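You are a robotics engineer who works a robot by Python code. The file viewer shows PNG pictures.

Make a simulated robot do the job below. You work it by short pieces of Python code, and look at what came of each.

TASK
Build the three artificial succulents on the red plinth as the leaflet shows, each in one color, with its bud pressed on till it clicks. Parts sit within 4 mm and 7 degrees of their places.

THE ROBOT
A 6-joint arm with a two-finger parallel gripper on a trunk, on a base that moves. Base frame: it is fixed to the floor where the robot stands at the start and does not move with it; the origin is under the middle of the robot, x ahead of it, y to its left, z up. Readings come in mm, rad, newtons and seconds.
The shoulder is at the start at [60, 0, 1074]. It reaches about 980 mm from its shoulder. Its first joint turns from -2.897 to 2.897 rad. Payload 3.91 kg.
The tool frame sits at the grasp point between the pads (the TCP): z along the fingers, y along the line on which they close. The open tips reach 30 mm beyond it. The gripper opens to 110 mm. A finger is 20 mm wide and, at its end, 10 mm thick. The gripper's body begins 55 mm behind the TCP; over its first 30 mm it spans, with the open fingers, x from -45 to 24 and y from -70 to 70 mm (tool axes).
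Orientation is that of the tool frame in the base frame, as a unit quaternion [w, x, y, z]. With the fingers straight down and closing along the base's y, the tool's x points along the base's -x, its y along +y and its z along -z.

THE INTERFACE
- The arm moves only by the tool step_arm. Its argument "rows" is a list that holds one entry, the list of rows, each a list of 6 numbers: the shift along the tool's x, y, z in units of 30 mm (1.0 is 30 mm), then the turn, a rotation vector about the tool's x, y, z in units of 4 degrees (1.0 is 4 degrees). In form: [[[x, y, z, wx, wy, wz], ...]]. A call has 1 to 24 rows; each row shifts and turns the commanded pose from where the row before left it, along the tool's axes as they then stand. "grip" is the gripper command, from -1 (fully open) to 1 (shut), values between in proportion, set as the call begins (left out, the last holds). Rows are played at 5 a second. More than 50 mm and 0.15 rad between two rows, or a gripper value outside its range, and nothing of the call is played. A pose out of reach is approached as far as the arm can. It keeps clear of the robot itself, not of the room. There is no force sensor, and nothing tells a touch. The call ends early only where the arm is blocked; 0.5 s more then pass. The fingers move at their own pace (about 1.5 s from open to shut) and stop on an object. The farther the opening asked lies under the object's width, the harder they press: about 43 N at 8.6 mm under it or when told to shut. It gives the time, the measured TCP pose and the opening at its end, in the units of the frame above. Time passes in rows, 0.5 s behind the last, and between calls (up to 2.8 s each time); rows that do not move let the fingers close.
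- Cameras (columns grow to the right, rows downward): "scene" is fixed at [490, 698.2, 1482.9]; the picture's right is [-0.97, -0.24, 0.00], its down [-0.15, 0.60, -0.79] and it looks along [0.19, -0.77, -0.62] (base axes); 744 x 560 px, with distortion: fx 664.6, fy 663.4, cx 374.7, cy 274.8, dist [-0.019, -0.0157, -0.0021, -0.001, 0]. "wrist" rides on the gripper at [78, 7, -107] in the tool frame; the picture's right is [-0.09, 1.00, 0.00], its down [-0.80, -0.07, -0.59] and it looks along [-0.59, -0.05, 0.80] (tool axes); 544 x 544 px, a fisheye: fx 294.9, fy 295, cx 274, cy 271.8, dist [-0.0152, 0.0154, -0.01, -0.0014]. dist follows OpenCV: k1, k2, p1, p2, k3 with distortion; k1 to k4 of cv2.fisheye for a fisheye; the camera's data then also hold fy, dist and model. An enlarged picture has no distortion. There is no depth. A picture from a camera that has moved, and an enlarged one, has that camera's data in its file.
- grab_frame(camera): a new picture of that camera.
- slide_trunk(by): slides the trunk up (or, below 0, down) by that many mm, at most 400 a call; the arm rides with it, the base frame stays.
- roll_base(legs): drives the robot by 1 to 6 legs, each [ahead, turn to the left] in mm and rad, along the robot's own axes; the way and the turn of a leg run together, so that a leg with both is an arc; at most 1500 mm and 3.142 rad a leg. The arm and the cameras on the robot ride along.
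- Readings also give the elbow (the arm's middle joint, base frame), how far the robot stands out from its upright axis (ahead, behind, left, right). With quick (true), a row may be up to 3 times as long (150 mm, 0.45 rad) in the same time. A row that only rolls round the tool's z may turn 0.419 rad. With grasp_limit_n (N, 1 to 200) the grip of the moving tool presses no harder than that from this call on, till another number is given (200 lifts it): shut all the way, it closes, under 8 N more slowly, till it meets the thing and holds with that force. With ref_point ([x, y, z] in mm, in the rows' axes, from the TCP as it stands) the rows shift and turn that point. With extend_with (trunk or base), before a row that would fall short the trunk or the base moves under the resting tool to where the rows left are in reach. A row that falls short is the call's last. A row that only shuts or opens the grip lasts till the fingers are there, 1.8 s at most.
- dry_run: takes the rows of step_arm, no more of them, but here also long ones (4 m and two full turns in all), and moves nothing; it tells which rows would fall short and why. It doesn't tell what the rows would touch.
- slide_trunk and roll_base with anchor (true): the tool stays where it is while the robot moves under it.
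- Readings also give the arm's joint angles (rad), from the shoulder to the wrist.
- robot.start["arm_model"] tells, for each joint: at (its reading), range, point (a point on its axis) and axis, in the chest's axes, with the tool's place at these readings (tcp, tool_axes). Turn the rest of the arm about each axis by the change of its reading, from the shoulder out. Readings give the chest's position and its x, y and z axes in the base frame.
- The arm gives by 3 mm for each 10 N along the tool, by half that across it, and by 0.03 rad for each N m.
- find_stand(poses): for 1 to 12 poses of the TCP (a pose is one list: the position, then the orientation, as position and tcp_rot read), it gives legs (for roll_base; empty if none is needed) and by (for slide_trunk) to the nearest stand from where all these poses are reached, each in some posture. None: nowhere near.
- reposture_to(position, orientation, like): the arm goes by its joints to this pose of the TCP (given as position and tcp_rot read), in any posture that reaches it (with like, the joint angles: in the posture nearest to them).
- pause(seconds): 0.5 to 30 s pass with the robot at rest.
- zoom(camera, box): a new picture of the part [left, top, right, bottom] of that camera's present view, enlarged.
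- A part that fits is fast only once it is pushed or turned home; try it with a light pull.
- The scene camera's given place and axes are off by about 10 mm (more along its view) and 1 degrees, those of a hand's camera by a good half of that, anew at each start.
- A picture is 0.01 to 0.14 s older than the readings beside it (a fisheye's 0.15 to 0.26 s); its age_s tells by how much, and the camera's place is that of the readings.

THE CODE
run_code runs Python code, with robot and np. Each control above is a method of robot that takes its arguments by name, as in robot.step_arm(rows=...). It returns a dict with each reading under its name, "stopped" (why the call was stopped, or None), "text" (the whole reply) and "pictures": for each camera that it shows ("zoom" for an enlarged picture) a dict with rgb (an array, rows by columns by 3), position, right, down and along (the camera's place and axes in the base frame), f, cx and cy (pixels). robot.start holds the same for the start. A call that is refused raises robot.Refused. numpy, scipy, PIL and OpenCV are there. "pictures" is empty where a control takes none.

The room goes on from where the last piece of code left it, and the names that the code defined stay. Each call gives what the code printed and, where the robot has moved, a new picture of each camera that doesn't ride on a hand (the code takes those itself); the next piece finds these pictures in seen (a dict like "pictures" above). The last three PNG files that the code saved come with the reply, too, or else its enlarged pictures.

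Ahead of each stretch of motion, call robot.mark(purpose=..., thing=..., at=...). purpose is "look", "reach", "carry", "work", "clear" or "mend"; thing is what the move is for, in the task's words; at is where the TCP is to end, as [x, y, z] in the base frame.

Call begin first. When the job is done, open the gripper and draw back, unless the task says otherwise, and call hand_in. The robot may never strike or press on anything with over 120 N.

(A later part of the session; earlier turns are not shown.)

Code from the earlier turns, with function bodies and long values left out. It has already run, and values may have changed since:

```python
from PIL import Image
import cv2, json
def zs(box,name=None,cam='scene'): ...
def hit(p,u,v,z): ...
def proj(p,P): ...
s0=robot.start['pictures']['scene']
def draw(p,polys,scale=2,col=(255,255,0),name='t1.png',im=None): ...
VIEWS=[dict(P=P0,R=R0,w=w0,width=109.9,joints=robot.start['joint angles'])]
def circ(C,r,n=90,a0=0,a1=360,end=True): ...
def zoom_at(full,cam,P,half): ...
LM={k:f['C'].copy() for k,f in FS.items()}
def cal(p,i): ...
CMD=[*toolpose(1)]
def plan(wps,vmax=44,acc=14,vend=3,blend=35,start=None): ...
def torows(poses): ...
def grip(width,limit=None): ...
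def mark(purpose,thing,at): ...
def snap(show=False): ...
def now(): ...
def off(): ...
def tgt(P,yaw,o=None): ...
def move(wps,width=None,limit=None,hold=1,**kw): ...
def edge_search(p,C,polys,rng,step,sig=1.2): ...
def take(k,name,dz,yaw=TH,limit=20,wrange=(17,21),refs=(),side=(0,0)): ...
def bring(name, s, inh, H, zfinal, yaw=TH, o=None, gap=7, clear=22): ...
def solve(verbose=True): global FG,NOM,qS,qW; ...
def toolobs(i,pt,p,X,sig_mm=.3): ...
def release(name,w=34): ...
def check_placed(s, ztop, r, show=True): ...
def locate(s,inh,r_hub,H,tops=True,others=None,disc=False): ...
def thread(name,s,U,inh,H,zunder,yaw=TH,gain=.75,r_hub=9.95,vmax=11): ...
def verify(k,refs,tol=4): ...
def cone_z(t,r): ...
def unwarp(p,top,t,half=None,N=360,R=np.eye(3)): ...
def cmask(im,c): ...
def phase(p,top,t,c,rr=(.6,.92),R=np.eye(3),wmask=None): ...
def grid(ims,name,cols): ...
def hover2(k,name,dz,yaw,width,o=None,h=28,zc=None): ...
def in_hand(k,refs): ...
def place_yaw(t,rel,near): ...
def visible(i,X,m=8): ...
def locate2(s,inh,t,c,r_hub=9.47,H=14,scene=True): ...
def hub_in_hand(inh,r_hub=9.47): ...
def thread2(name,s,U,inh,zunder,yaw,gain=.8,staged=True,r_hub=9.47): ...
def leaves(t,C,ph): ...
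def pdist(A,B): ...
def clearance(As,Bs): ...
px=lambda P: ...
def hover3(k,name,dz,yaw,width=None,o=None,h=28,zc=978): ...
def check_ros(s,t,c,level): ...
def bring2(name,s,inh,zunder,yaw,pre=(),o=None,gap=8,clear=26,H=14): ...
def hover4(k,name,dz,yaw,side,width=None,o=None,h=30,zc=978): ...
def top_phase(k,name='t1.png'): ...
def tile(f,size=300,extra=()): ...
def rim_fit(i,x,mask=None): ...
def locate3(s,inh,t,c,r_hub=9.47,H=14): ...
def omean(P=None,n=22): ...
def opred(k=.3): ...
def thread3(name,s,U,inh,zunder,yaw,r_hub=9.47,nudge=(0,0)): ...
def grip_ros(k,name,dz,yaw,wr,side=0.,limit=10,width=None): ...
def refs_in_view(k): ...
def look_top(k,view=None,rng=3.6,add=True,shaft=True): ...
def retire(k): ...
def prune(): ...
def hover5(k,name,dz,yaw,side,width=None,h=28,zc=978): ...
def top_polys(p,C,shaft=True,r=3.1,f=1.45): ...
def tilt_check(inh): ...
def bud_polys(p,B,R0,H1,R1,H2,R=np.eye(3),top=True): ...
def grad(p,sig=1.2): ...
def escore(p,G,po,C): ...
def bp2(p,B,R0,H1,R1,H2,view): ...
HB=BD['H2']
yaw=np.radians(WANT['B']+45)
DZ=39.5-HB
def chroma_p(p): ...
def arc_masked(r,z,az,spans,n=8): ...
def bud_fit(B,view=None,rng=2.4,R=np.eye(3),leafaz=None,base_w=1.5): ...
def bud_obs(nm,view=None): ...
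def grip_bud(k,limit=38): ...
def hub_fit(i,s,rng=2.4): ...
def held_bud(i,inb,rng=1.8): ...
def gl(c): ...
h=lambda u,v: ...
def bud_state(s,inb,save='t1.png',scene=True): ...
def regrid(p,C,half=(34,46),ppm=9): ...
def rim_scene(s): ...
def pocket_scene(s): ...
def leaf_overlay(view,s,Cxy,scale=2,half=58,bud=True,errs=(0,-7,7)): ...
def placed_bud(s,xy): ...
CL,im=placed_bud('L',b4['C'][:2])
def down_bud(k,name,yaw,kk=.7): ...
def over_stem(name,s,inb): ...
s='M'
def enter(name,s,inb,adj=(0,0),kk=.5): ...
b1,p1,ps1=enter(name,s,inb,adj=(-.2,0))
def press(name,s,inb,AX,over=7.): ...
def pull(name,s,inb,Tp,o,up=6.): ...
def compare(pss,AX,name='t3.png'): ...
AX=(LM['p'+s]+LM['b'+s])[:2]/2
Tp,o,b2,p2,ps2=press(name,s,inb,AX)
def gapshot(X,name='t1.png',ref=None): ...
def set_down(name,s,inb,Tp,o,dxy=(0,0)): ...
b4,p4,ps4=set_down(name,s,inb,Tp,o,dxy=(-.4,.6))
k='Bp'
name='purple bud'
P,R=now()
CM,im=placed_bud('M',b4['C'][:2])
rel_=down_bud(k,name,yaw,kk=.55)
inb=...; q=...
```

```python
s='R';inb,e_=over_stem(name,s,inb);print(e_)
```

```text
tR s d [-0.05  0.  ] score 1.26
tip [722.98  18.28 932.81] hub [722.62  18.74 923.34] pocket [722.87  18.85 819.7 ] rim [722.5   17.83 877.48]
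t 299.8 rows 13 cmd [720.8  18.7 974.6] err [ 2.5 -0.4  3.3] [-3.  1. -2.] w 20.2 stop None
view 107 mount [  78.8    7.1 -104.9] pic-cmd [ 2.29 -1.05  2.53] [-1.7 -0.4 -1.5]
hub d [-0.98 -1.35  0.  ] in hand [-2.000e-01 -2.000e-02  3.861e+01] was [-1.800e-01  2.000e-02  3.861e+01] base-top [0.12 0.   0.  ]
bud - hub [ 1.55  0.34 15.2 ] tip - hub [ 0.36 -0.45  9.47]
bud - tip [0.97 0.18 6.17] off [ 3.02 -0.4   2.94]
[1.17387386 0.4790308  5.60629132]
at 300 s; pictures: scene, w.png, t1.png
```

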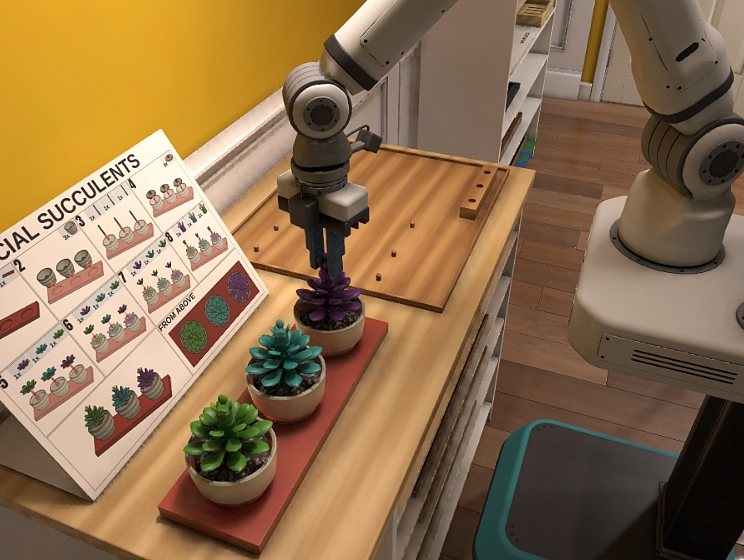

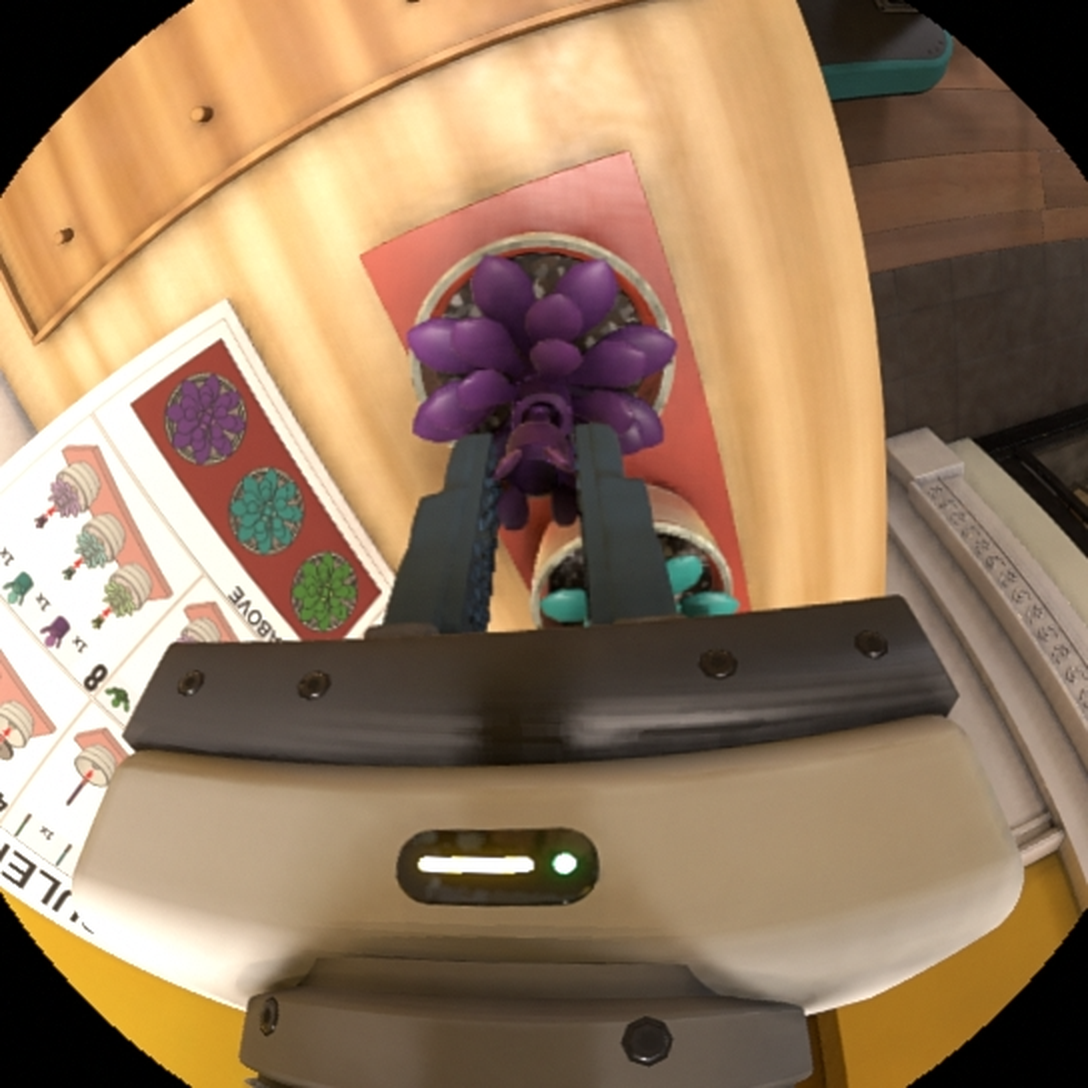

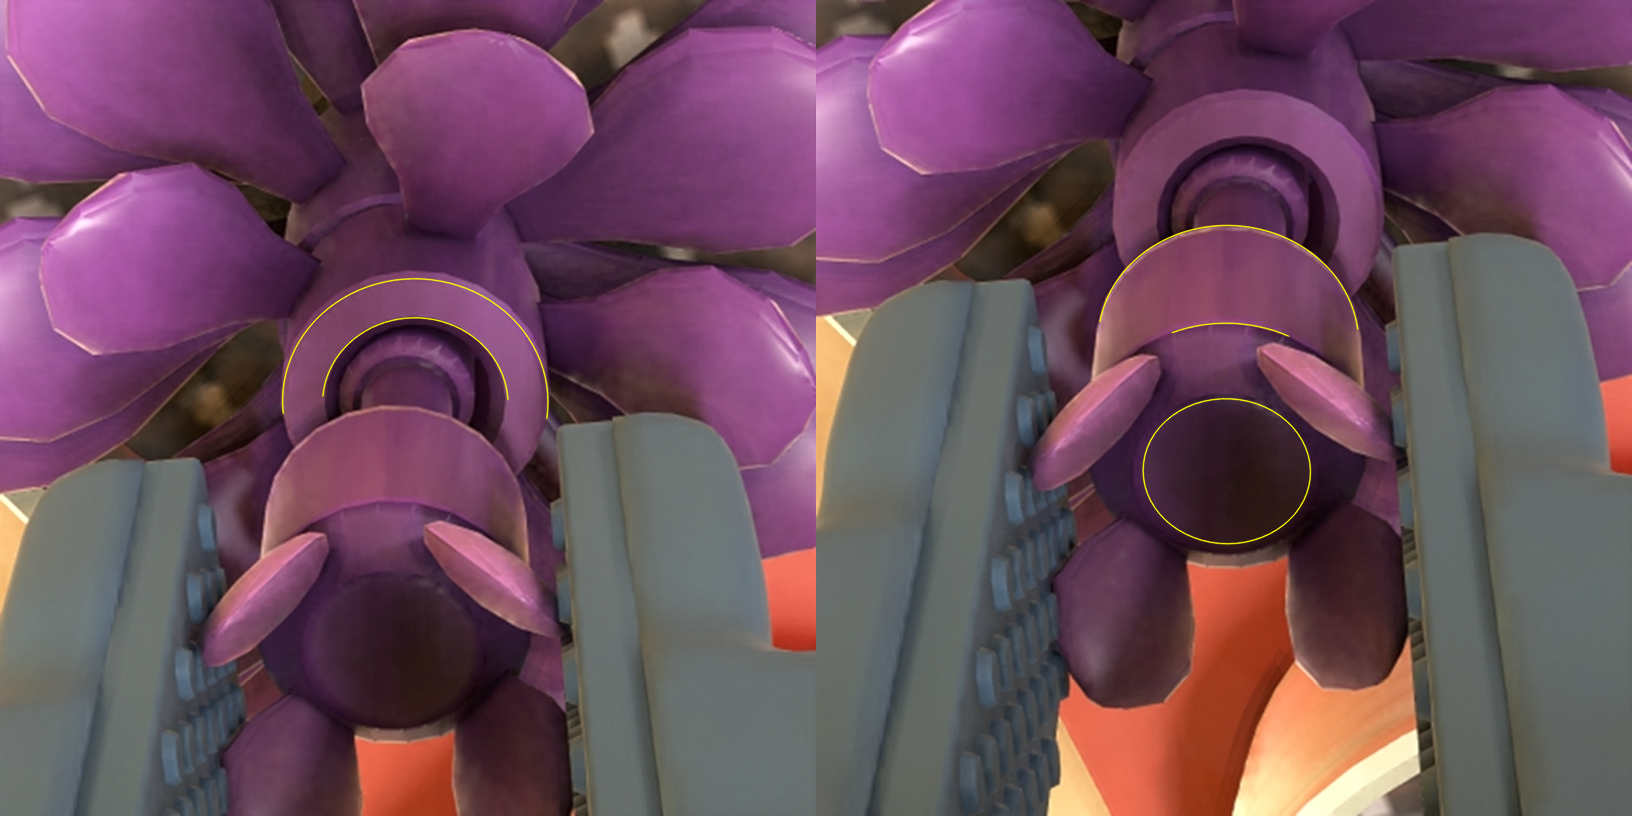

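```python
b1,p1,ps1=enter(name,s,inb)
AX=(LM['p'+s]+LM['b'+s])[:2]/2;print(AX)
assert b1['C'][2]<929.8 and np.linalg.norm(b1['inb']-inb)<.6
Tp,o,b2,p2,ps2=press(name,s,inb,AX)
if b2['C'][2]<924.8:
    b3,p3,ps3=pull(name,s,inb,Tp,o,up=8.);compare((ps1,ps2,ps3),AX)
```

```text
o [ 2.64 -0.48  3.62] d [-0.97 -0.18]
t 300.9 rows 4 cmd [720.2  18.6 963.3] err [2.7 0.3 1.6] [-3.  1. -2.] w 20.2 stop None
view 108 mount [  77.7    6.8 -107.4] pic-cmd [2.86 0.08 2.1 ] [-2.2  0.  -1.4]
in hand [-0.22 -0.06 38.61] change [-0.02 -0.04 -0.  ] base-top [-0.24 -0.6 ] base z 926.77 xy-tip [0.22 0.53] off [2.86 0.08 2.1 ] w 20.2
[722.71606333  18.17742222]
o [ 2.54 -0.27  3.08]
t 302.3 rows 6 cmd [720.1  18.4 952.3] err [ 4.2 -0.1  9.6] [ 4. -2. -2.] w 20.2 stop None
view 109 mount [  78.6    8.4 -106.3] pic-cmd [ 3.47 -0.56  9.42] [ 2.  -2.7 -3. ]
in hand [-2.200e-01  3.000e-02  3.861e+01] change [-0.02  0.05 -0.  ] base-top [-0.3 -0.9] base z 923.11 xy-tip [ 0.75 -0.12] off [ 3.47 -0.56  9.42] w 20.2
t 303.4 rows 5 cmd [720.1  18.4 967.3] err [ 2.5 -1.4  2.3] [ 0.  0. -4.] w 20.2 stop None
view 110 mount [  75.1    7.5 -106.8] pic-cmd [ 2.84 -0.39  2.41] [-1.   0.4 -3.8]
in hand [-2.400e-01 -1.000e-02  3.861e+01] change [-0.04  0.02 -0.  ] base-top [-0.24 -0.6 ] base z 931.1 xy-tip [ 0.03 -0.07] off [ 2.84 -0.39  2.41] w 20.2
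at 303 s; pictures: scene, t1.png, t2.png, t3.png
```

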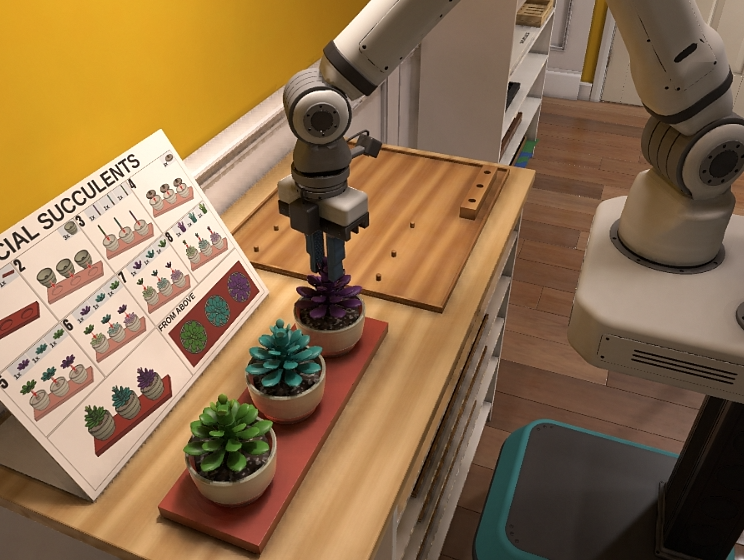

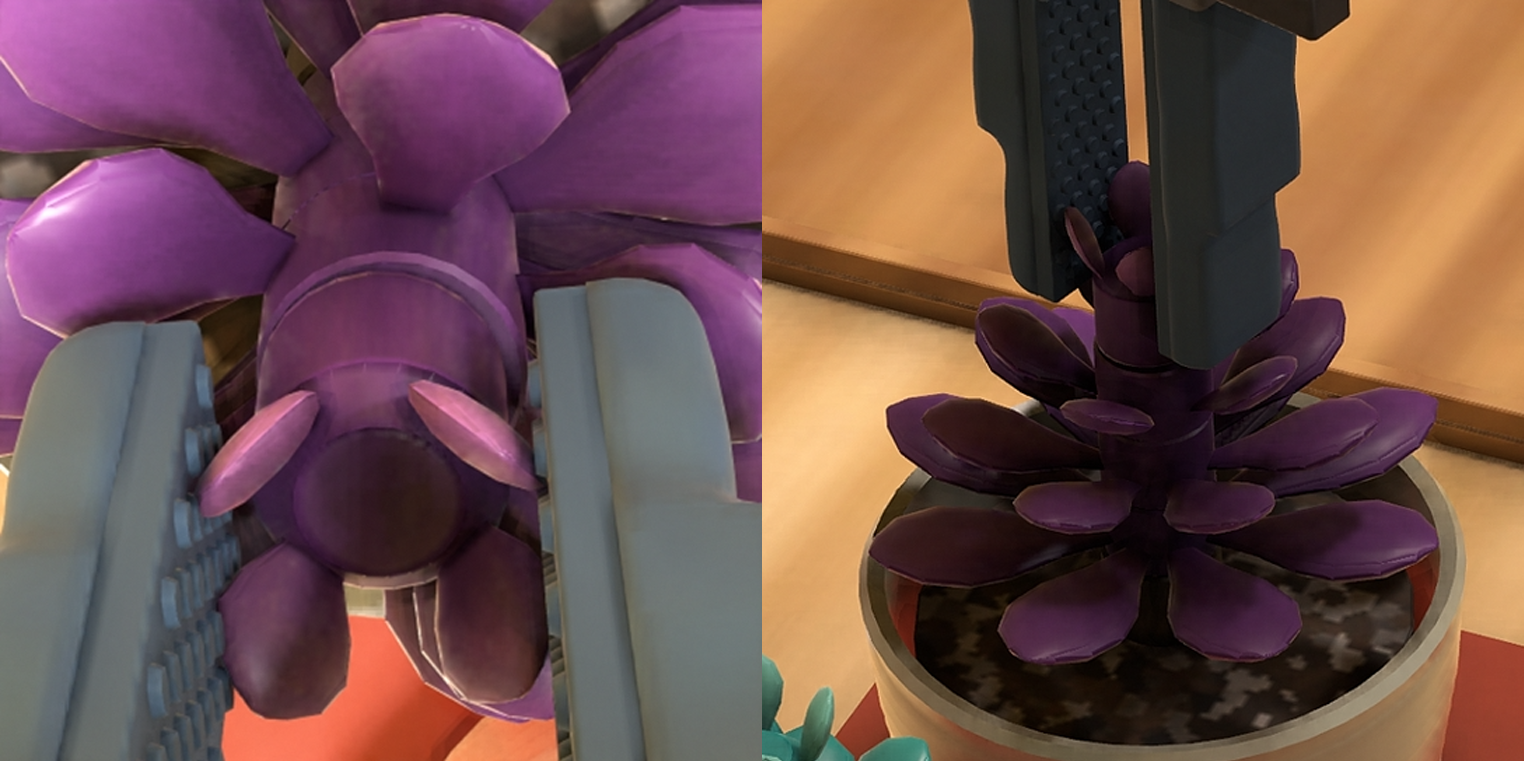

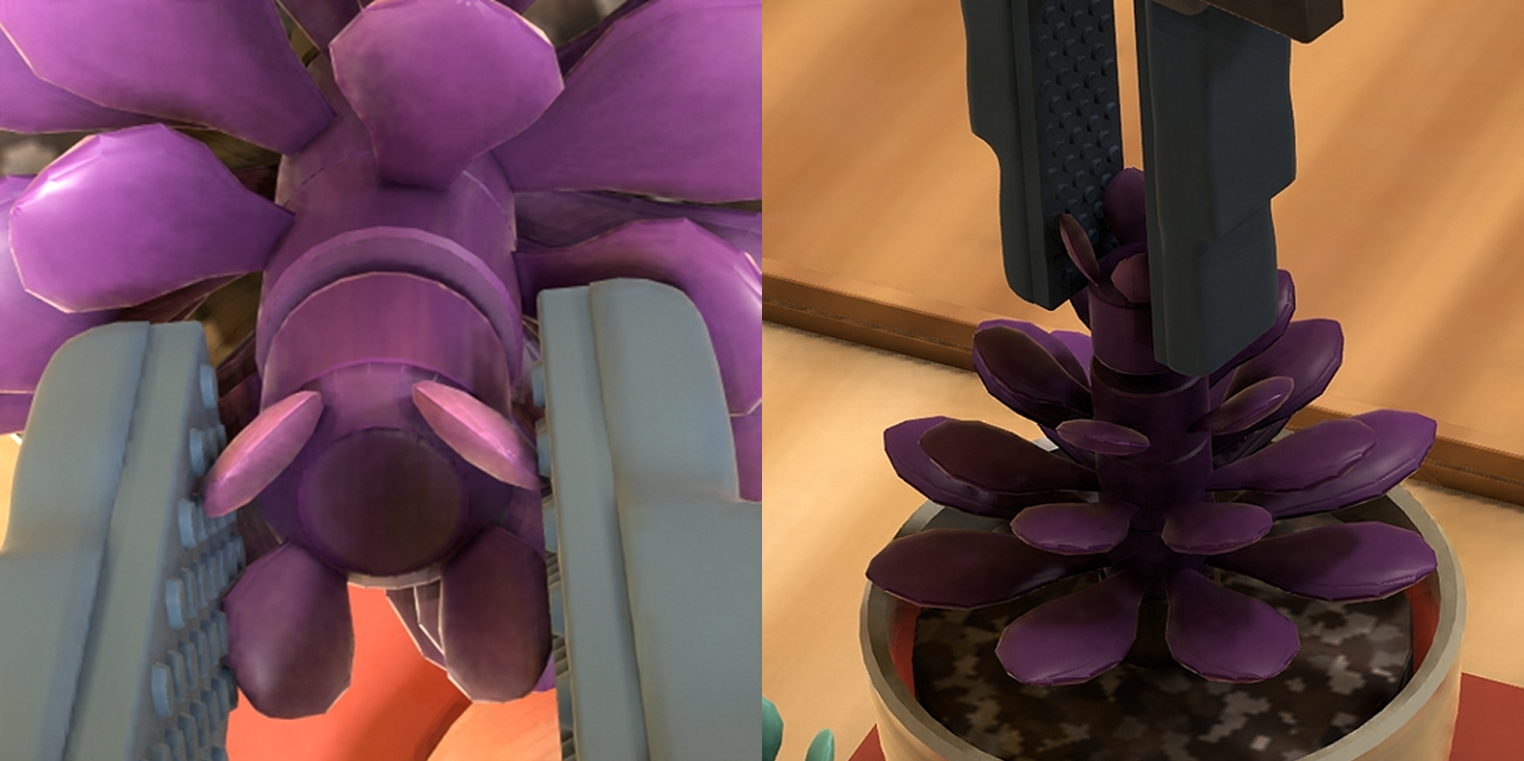

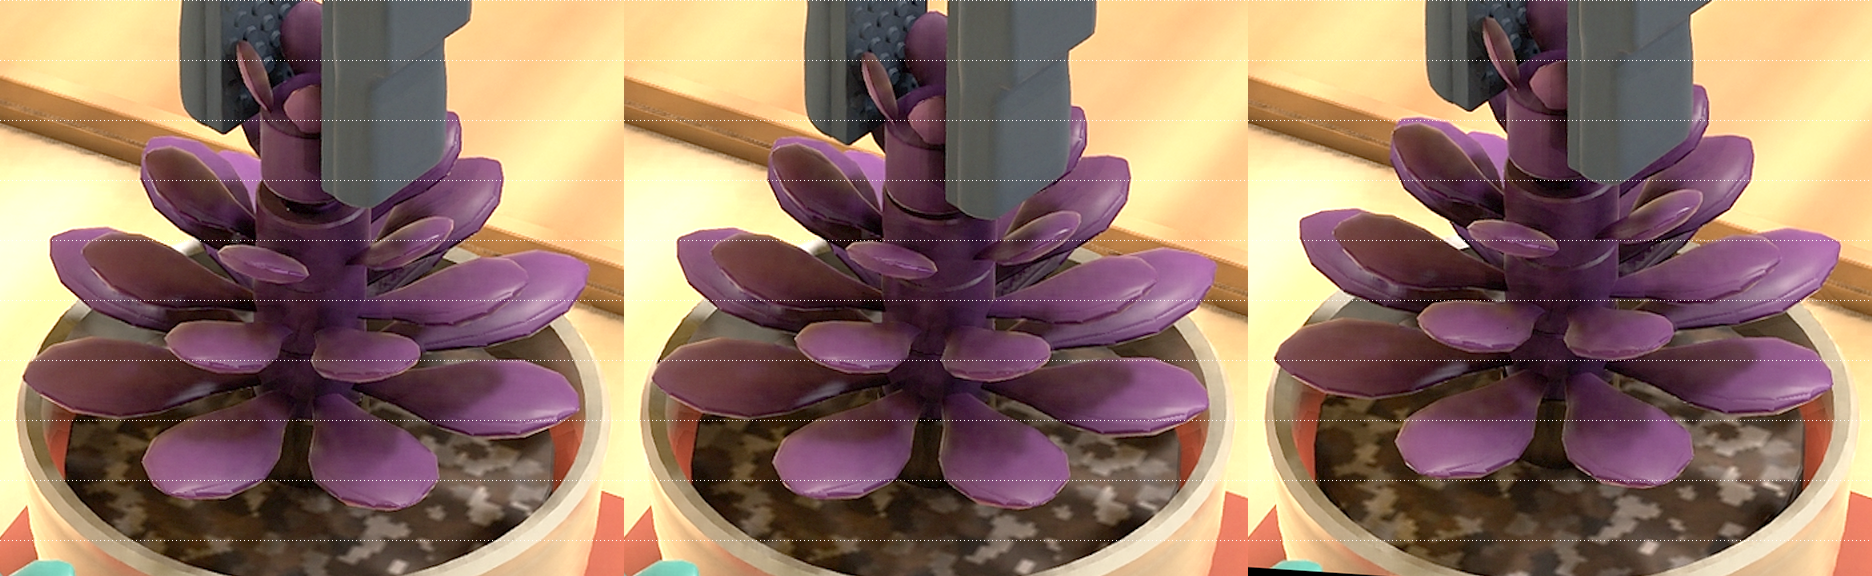

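```python
b4,p4,ps4=set_down(name,s,inb,Tp+[0,0,.4],o,dxy=(-.2,.6));compare((ps1,ps2,ps4),AX)
```

```text
t 304.5 rows 4 cmd [719.9  19.  957.9] err [4.  0.5 4.1] [-3. -2. -2.] w 20.2 stop None
view 111 mount [  79.     7.3 -107.2] pic-cmd [ 3.73 -0.25  4.44] [-3.6 -3.1 -2.4]
in hand [-0.26  0.05 38.61] change [-0.06  0.07 -0.  ] base-top [-0.18 -0.6 ] base z 923.73 xy-tip [0.82 0.61] off [ 3.73 -0.25  4.44] w 20.2
rR d [0.86 0.35] inl 0.28
rim scene [722.59  17.61 877.45] was [722.49  17.81 877.45] pocket [722.85  18.83 819.67] rim wrist [723.35  18.16 877.45] bud wrist [723.79  18.83 923.73]
at 305 s; pictures: scene, t1.png, t2.png, t3.png
```

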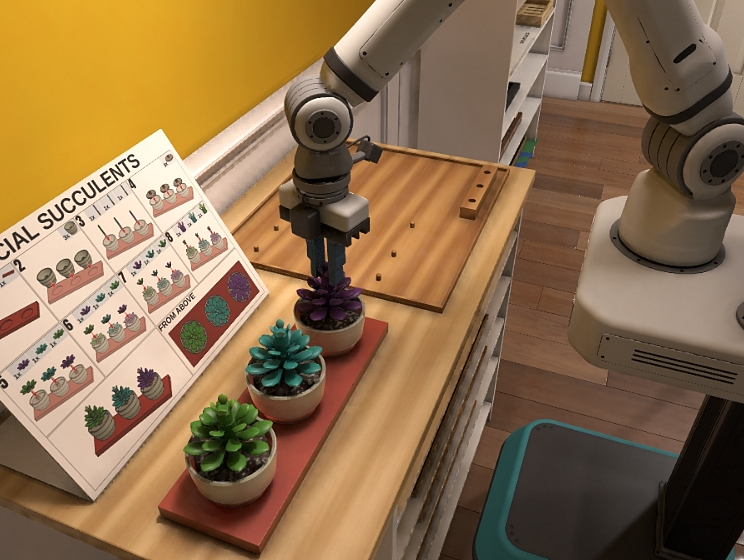

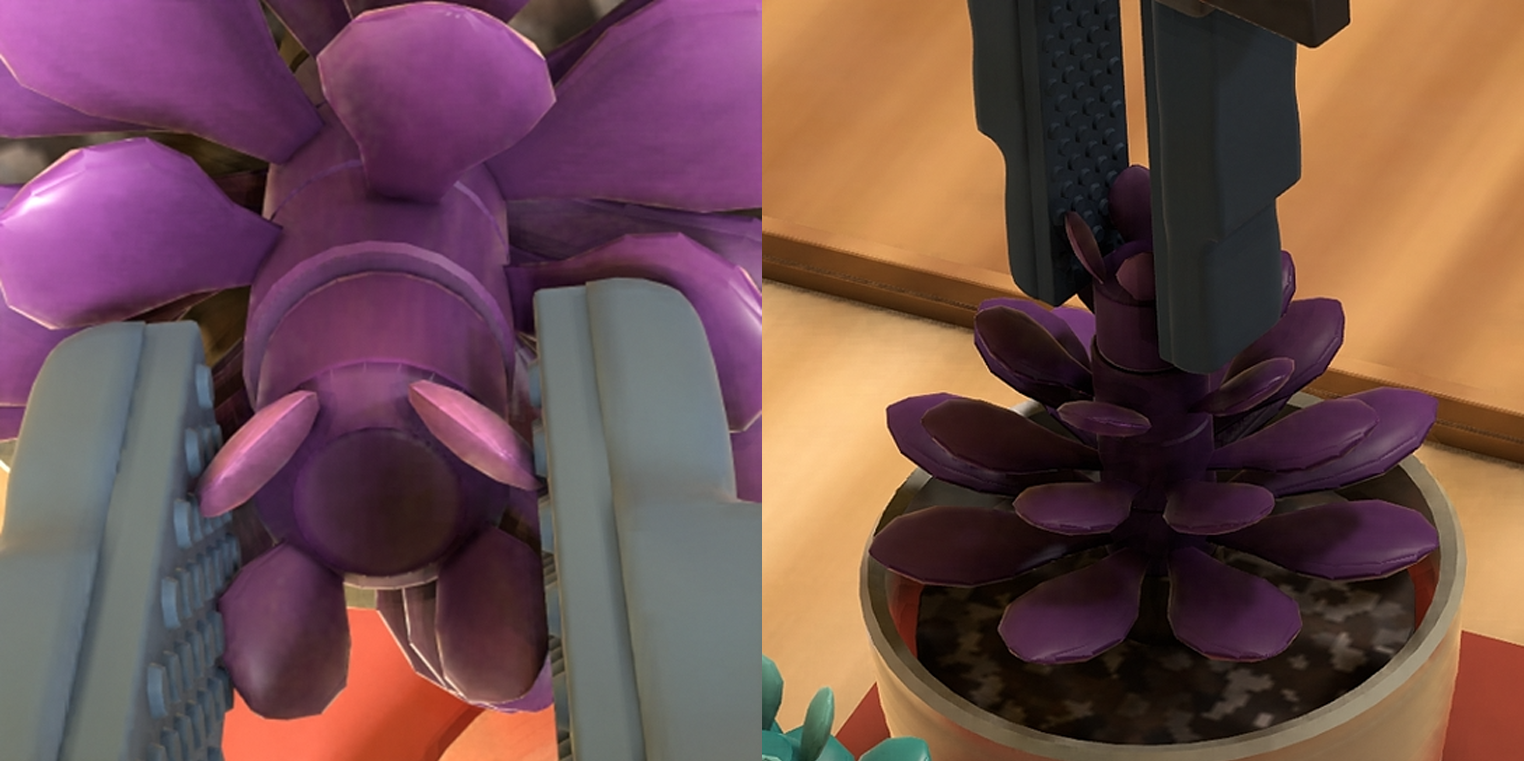

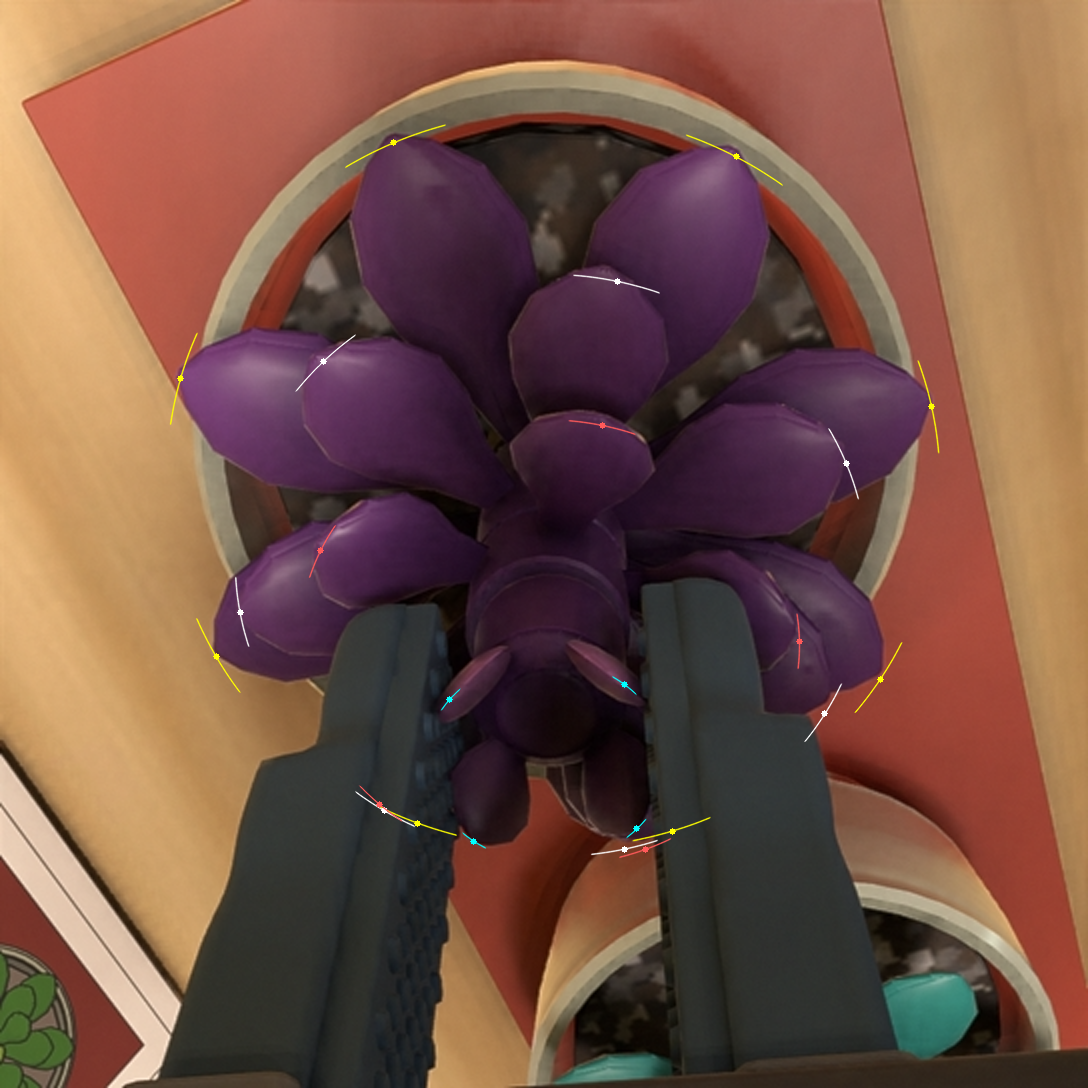

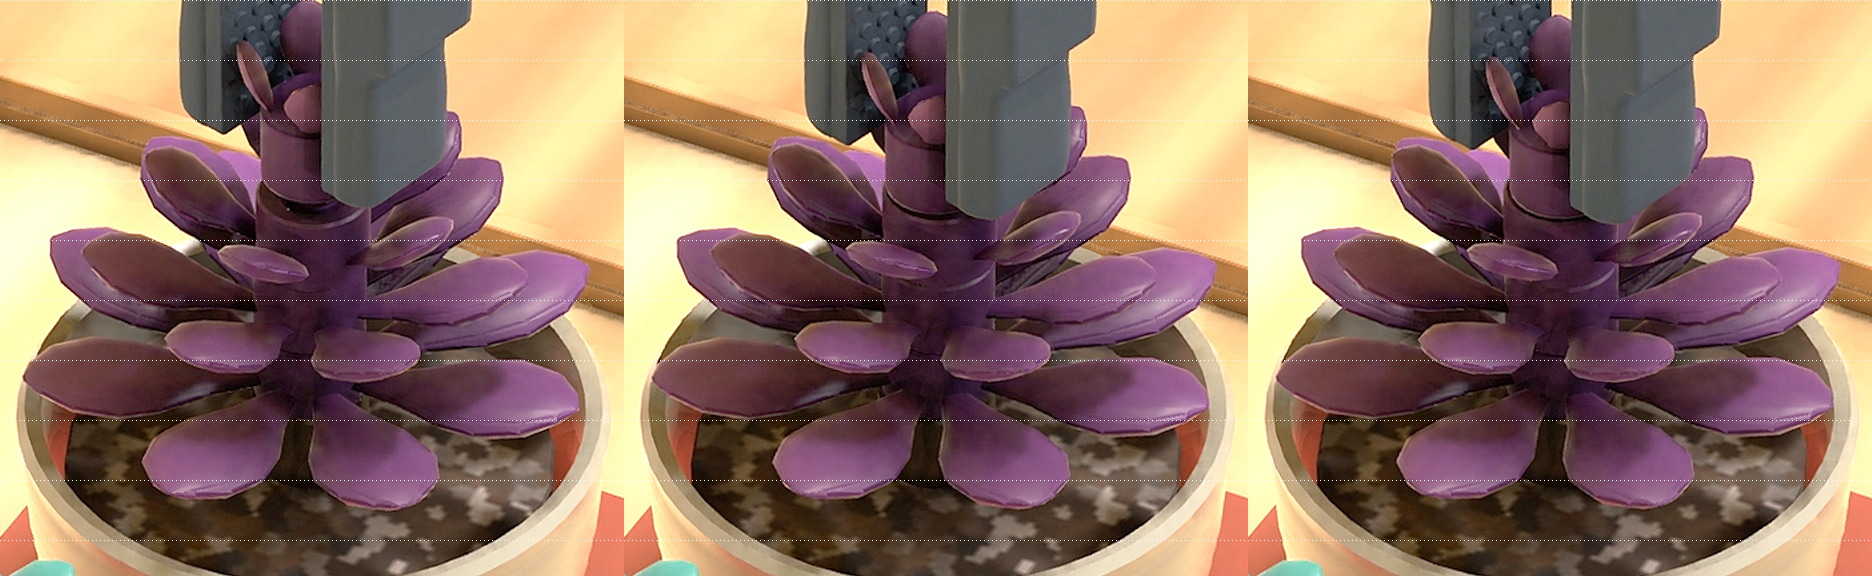

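```python
P0=CMD[0].copy();yf=np.radians(-8.6);END=np.array([672,156,1120.])
wps=[([P0[0],P0[1],1020],yaw,25),(END,yf)]
d=robot.dry_run(rows=[torows(plan(wps))]);print(d['text'][:300]);assert 'every row is in reach' in d['text']
mark('clear','purple bud',END);grip(32)
move(wps,width=110,limit=200)
snap(True)
CR,imR=placed_bud('R',b4['C'][:2]);CM,imM=placed_bud('M',CM[:2]);CL,imL=placed_bud('L',CL[:2])
Image.fromarray(np.hstack([a[100:716,100:716] for a in(imL,imM,imR)])).save('t1.png')
```

```text
every row is in reach
t 305.3 rows 1 cmd [719.9  19.  957.9] err [ 2.5 -1.2  2.2] [ 4.  1. -2.] w 32.0 stop None
t 309.1 rows 17 cmd [ 672.  156. 1120.] err [1.4 0.5 2.2] [-2. -2. -2.] w 109.6 stop None
view 112 mount [  76.4    6.4 -106.5] pic-cmd [1.69 0.04 2.12] [-0.9 -0.2 -3. ]
bud R [723.19  17.08 923.73] from pocket [ 0.33 -1.75]
bud M [743.57 143.65 923.73] from pocket [ 1.45 -2.9 ]
bud L [761.95 272.78 923.73] from pocket [ 0.34 -2.22]
at 309 s; pictures: scene, w.png, t1.png
```

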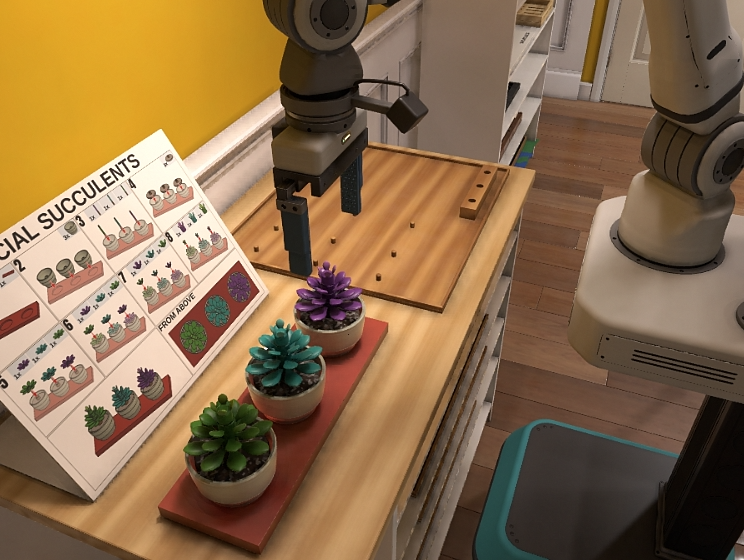

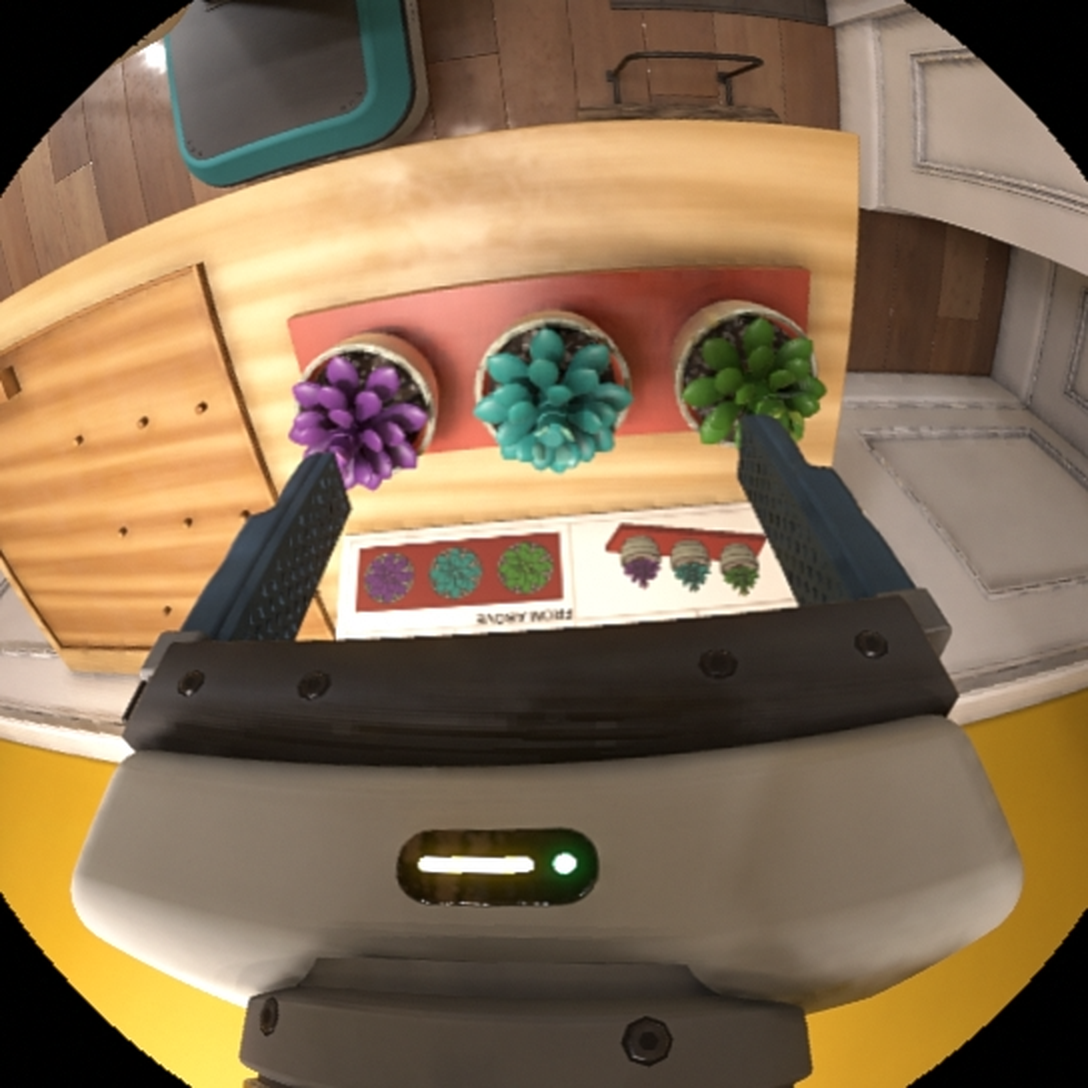

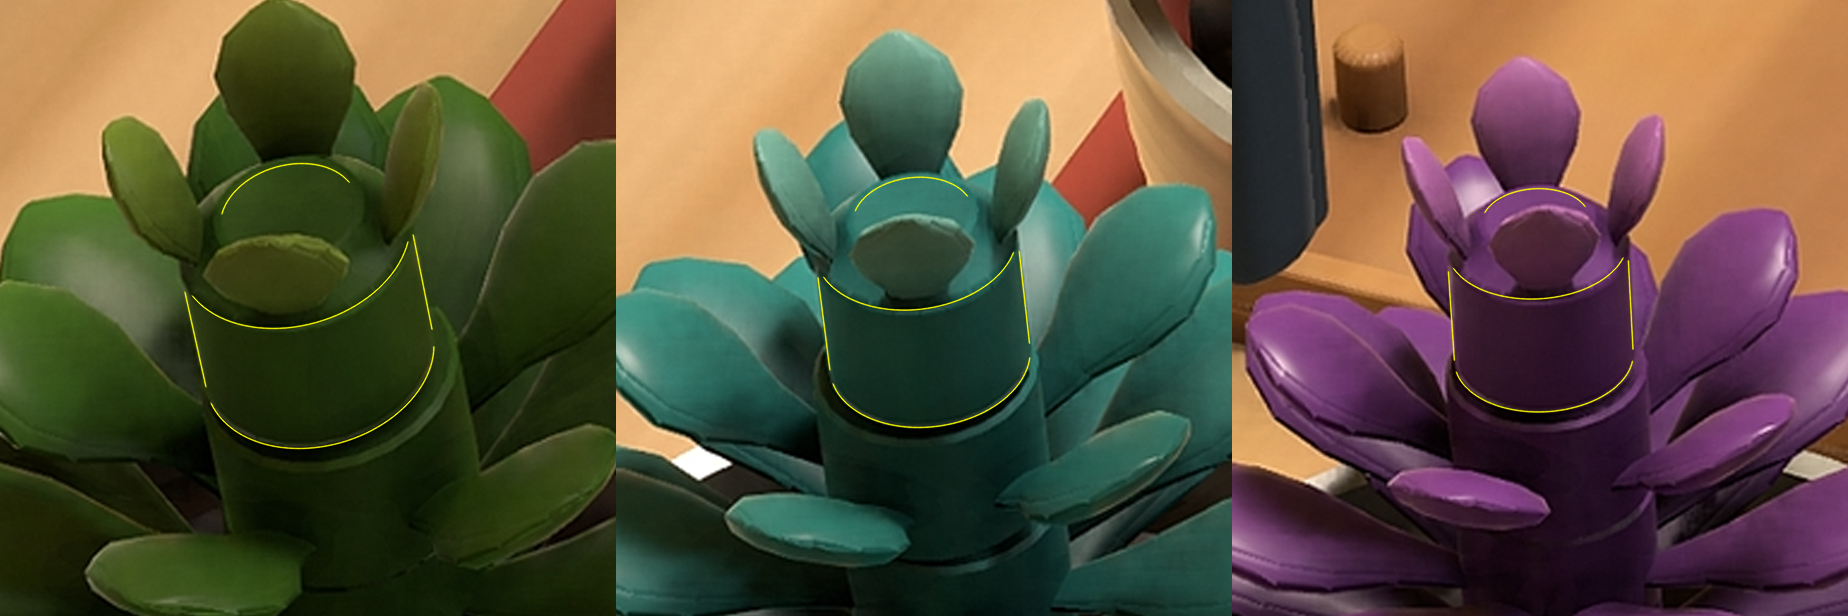

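```python
i=len(VIEWS)-1
def tri2(pa,Ca,pb,Cb):
    A=np.zeros((3,3));B=np.zeros(3)
    for q_,Y in((pa,Ca),(pb,Cb)):
        d=Y-q_['position'];d/=np.linalg.norm(d);Q=np.eye(3)-np.outer(d,d);A+=Q;B+=Q@Y
    X=np.linalg.solve(A,B);d=Ca-pa['position'];d/=np.linalg.norm(d);return X,2*np.linalg.norm(np.cross(X-Ca,d))
ims=[];RES={};sc_=cal(s0,'s')
for s_,Cs in(('L',CL),('M',CM),('R',CR)):
    p=cal(zoom_at(cal(VIEWS[i]['w'],i),'wrist',Cs+[0,0,8],22),i);d=p['position']-Cs;az=np.degrees(np.arctan2(d[1],d[0]))
    po=[(circ([0,0,HB],4.97,60),1),(circ([0,0,13.5],8.4,40,az-75,az+75),.8),(circ([0,0,.25],8.4,40,az-75,az+75),1)]
    C,_=edge_search(p,Cs,po,3,.2);C,_=edge_search(p,C,po,.3,.05);X,miss=tri2(p,C,sc_,Cs)
    Xs,ps_,_=rim_scene(s_);fr_=rim_fit(i,s_);Xr,mr=tri2(fr_['p'],fr_['C'],sc_,Xs)
    RES[s_]=(X,Xr);print(s_,'bud wrist',C.round(2),'tri',X.round(2),'miss',round(miss,2),'| rim tri',Xr.round(2),'miss',round(mr,2),'| bud-pocket',(X-LM['p'+s_])[:2].round(2),'rim-pocket',(Xr-LM['p'+s_])[:2].round(2))
    im=draw(p,[q_+C for q_,_ in po],name=None,scale=2);c=((proj(p,C+[0,0,8])[0]+.5)*2).astype(int);ims.append(im[c[1]-280:c[1]+280,c[0]-280:c[0]+280])
Image.fromarray(np.hstack(ims)).save('t1.png')
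Image.fromarray(np.hstack([leaf_overlay(i,s_,RES[s_][0][:2],scale=1.15,half=62) for s_ in'LMR'])).save('t2.png')
# plinth corners
u=(LM['pL']-LM['pR']);u/=np.linalg.norm(u);v=np.array([u[1],-u[0],0]);print(u,np.degrees(np.arctan2(v[1],v[0])))
wf=cal(VIEWS[i]['w'],i);zp=LM['pM'][2]
cs=[hit(sc_,*uv_,zp) for uv_ in((388,322),(259,542),(159,507))];print([((c-LM['pM'])@u,(c-LM['pM'])@v) for c in cs])
```

```text
rL d [-0.19  0.83] inl 0.49
L bud wrist [759.7  273.18 923.73] tri [760.78 273.25 923.84] miss 2.01 | rim tri [761.65 274.03 878.19] miss 0.0 | bud-pocket [-0.84 -1.74] rim-pocket [ 0.03 -0.97]
rM d [-0.69 -0.34] inl 0.43
M bud wrist [743.37 144.75 923.73] tri [742.93 144.87 924.89] miss 0.2 | rim tri [742.61 145.59 878.14] miss 0.11 | bud-pocket [ 0.82 -1.68] rim-pocket [ 0.49 -0.96]
rR d [0.25 0.05] inl 0.47
R bud wrist [723.19  18.68 923.73] tri [722.27  19.83 925.96] miss 0.02 | rim tri [722.49  18.08 877.93] miss 0.16 | bud-pocket [-0.58  1.01] rim-pocket [-0.36 -0.74]
[0.14962249 0.9887432  0.        ] -8.605049902298624
[(np.float64(-194.9902423154588), np.float64(-63.503229212318395)), (np.float64(190.3426907483633), np.float64(-62.9632934096141)), (np.float64(194.6209797320489), np.float64(62.61597980321778))]
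at 309 s; pictures: t1.png, t2.png
```

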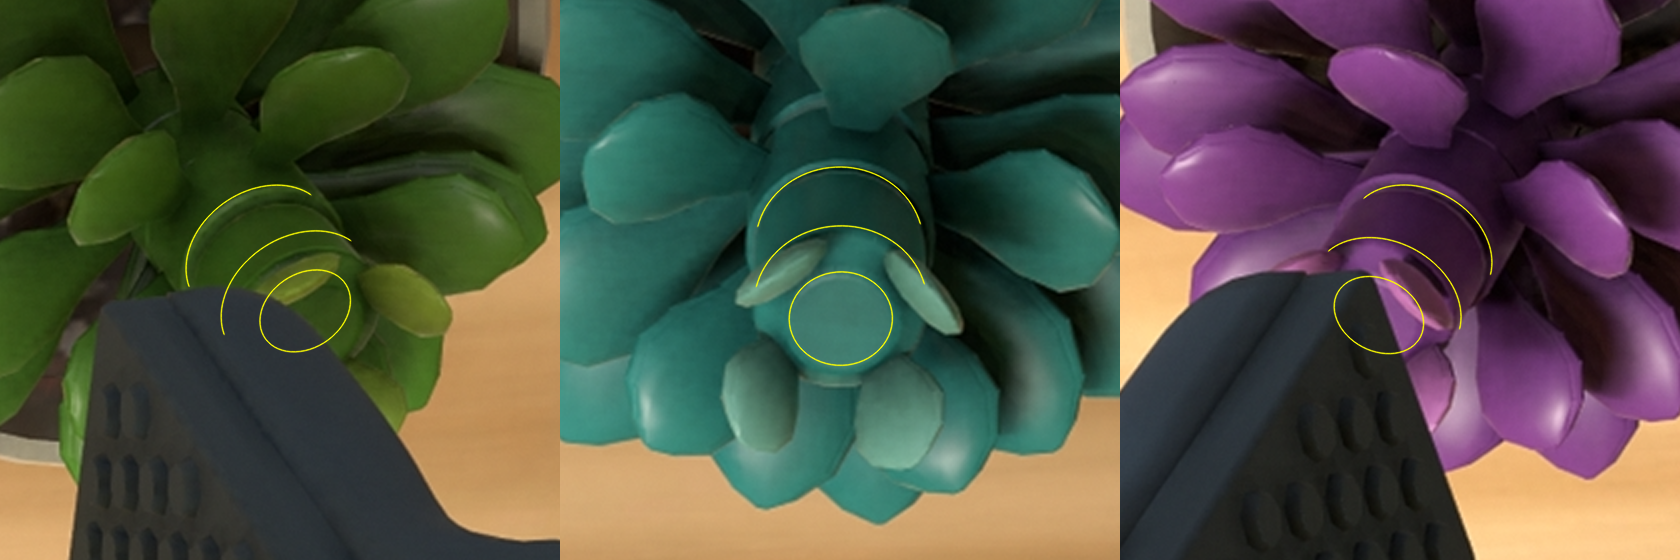

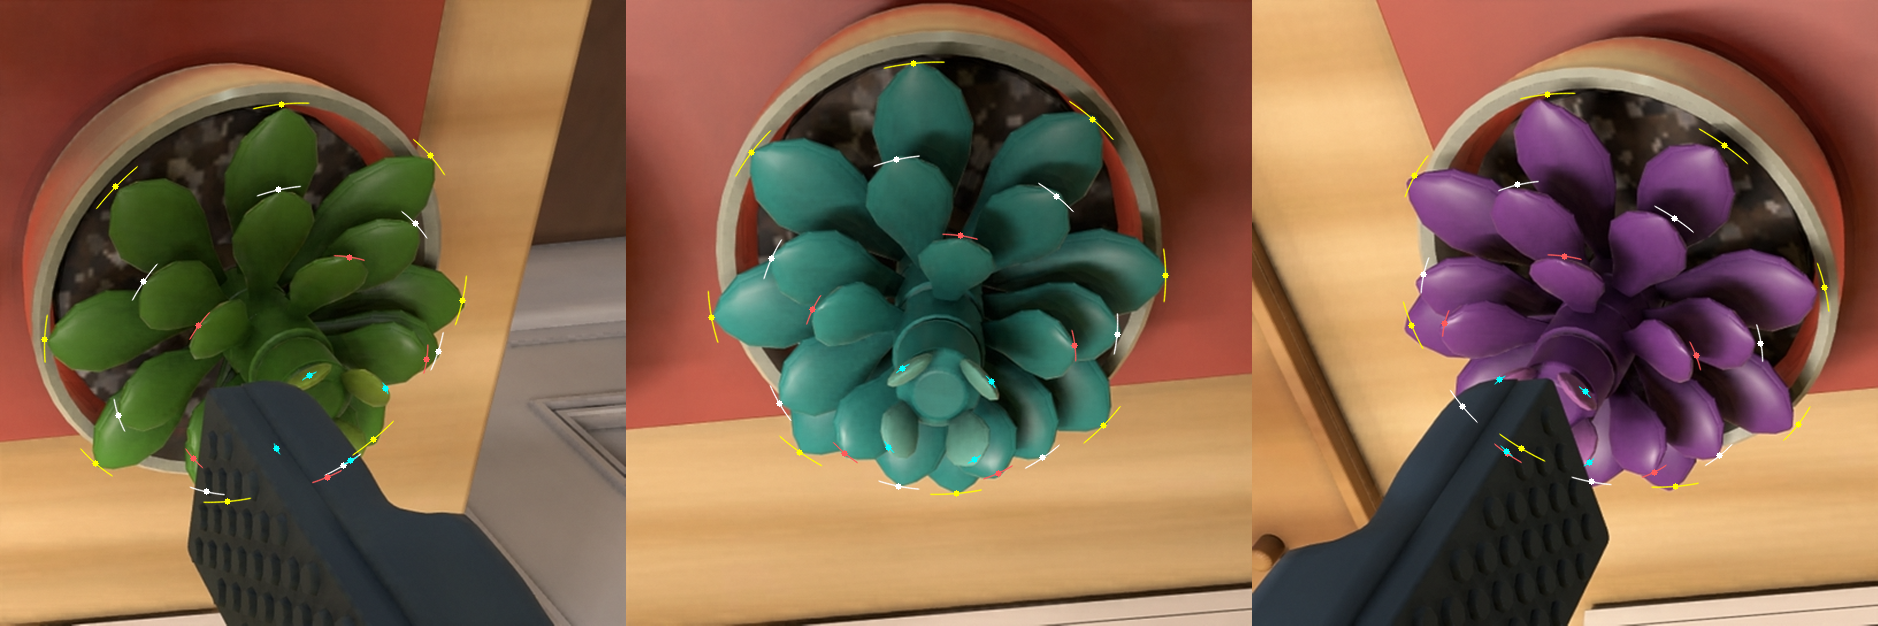

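```python
p=zs([165,220,295,350],cam='wrist');a=cv2.resize(p['rgb'],None,fx=2,fy=2,interpolation=cv2.INTER_CUBIC)
Image.fromarray(a[::-1,::-1][300:850]).save('t1.png')
p=zs([200,260,256,316],cam='wrist');a=cv2.resize(p['rgb'],None,fx=1.5,fy=1.5,interpolation=cv2.INTER_CUBIC)[::-1,::-1]
p=zs([232,152,322,242],cam='wrist');b_=cv2.resize(p['rgb'],None,fx=1.5,fy=1.5,interpolation=cv2.INTER_CUBIC)[::-1,::-1]
Image.fromarray(np.hstack([a,b_])).save('t2.png')
g=robot.grab_frame(camera='scene')['pictures']['scene']['rgb'];st=robot.start['pictures']['scene']['rgb']
Image.fromarray(np.hstack([st,g])).save('t3.png')
```

```text
at 309 s; pictures: t1.png, t2.png, t3.png
```

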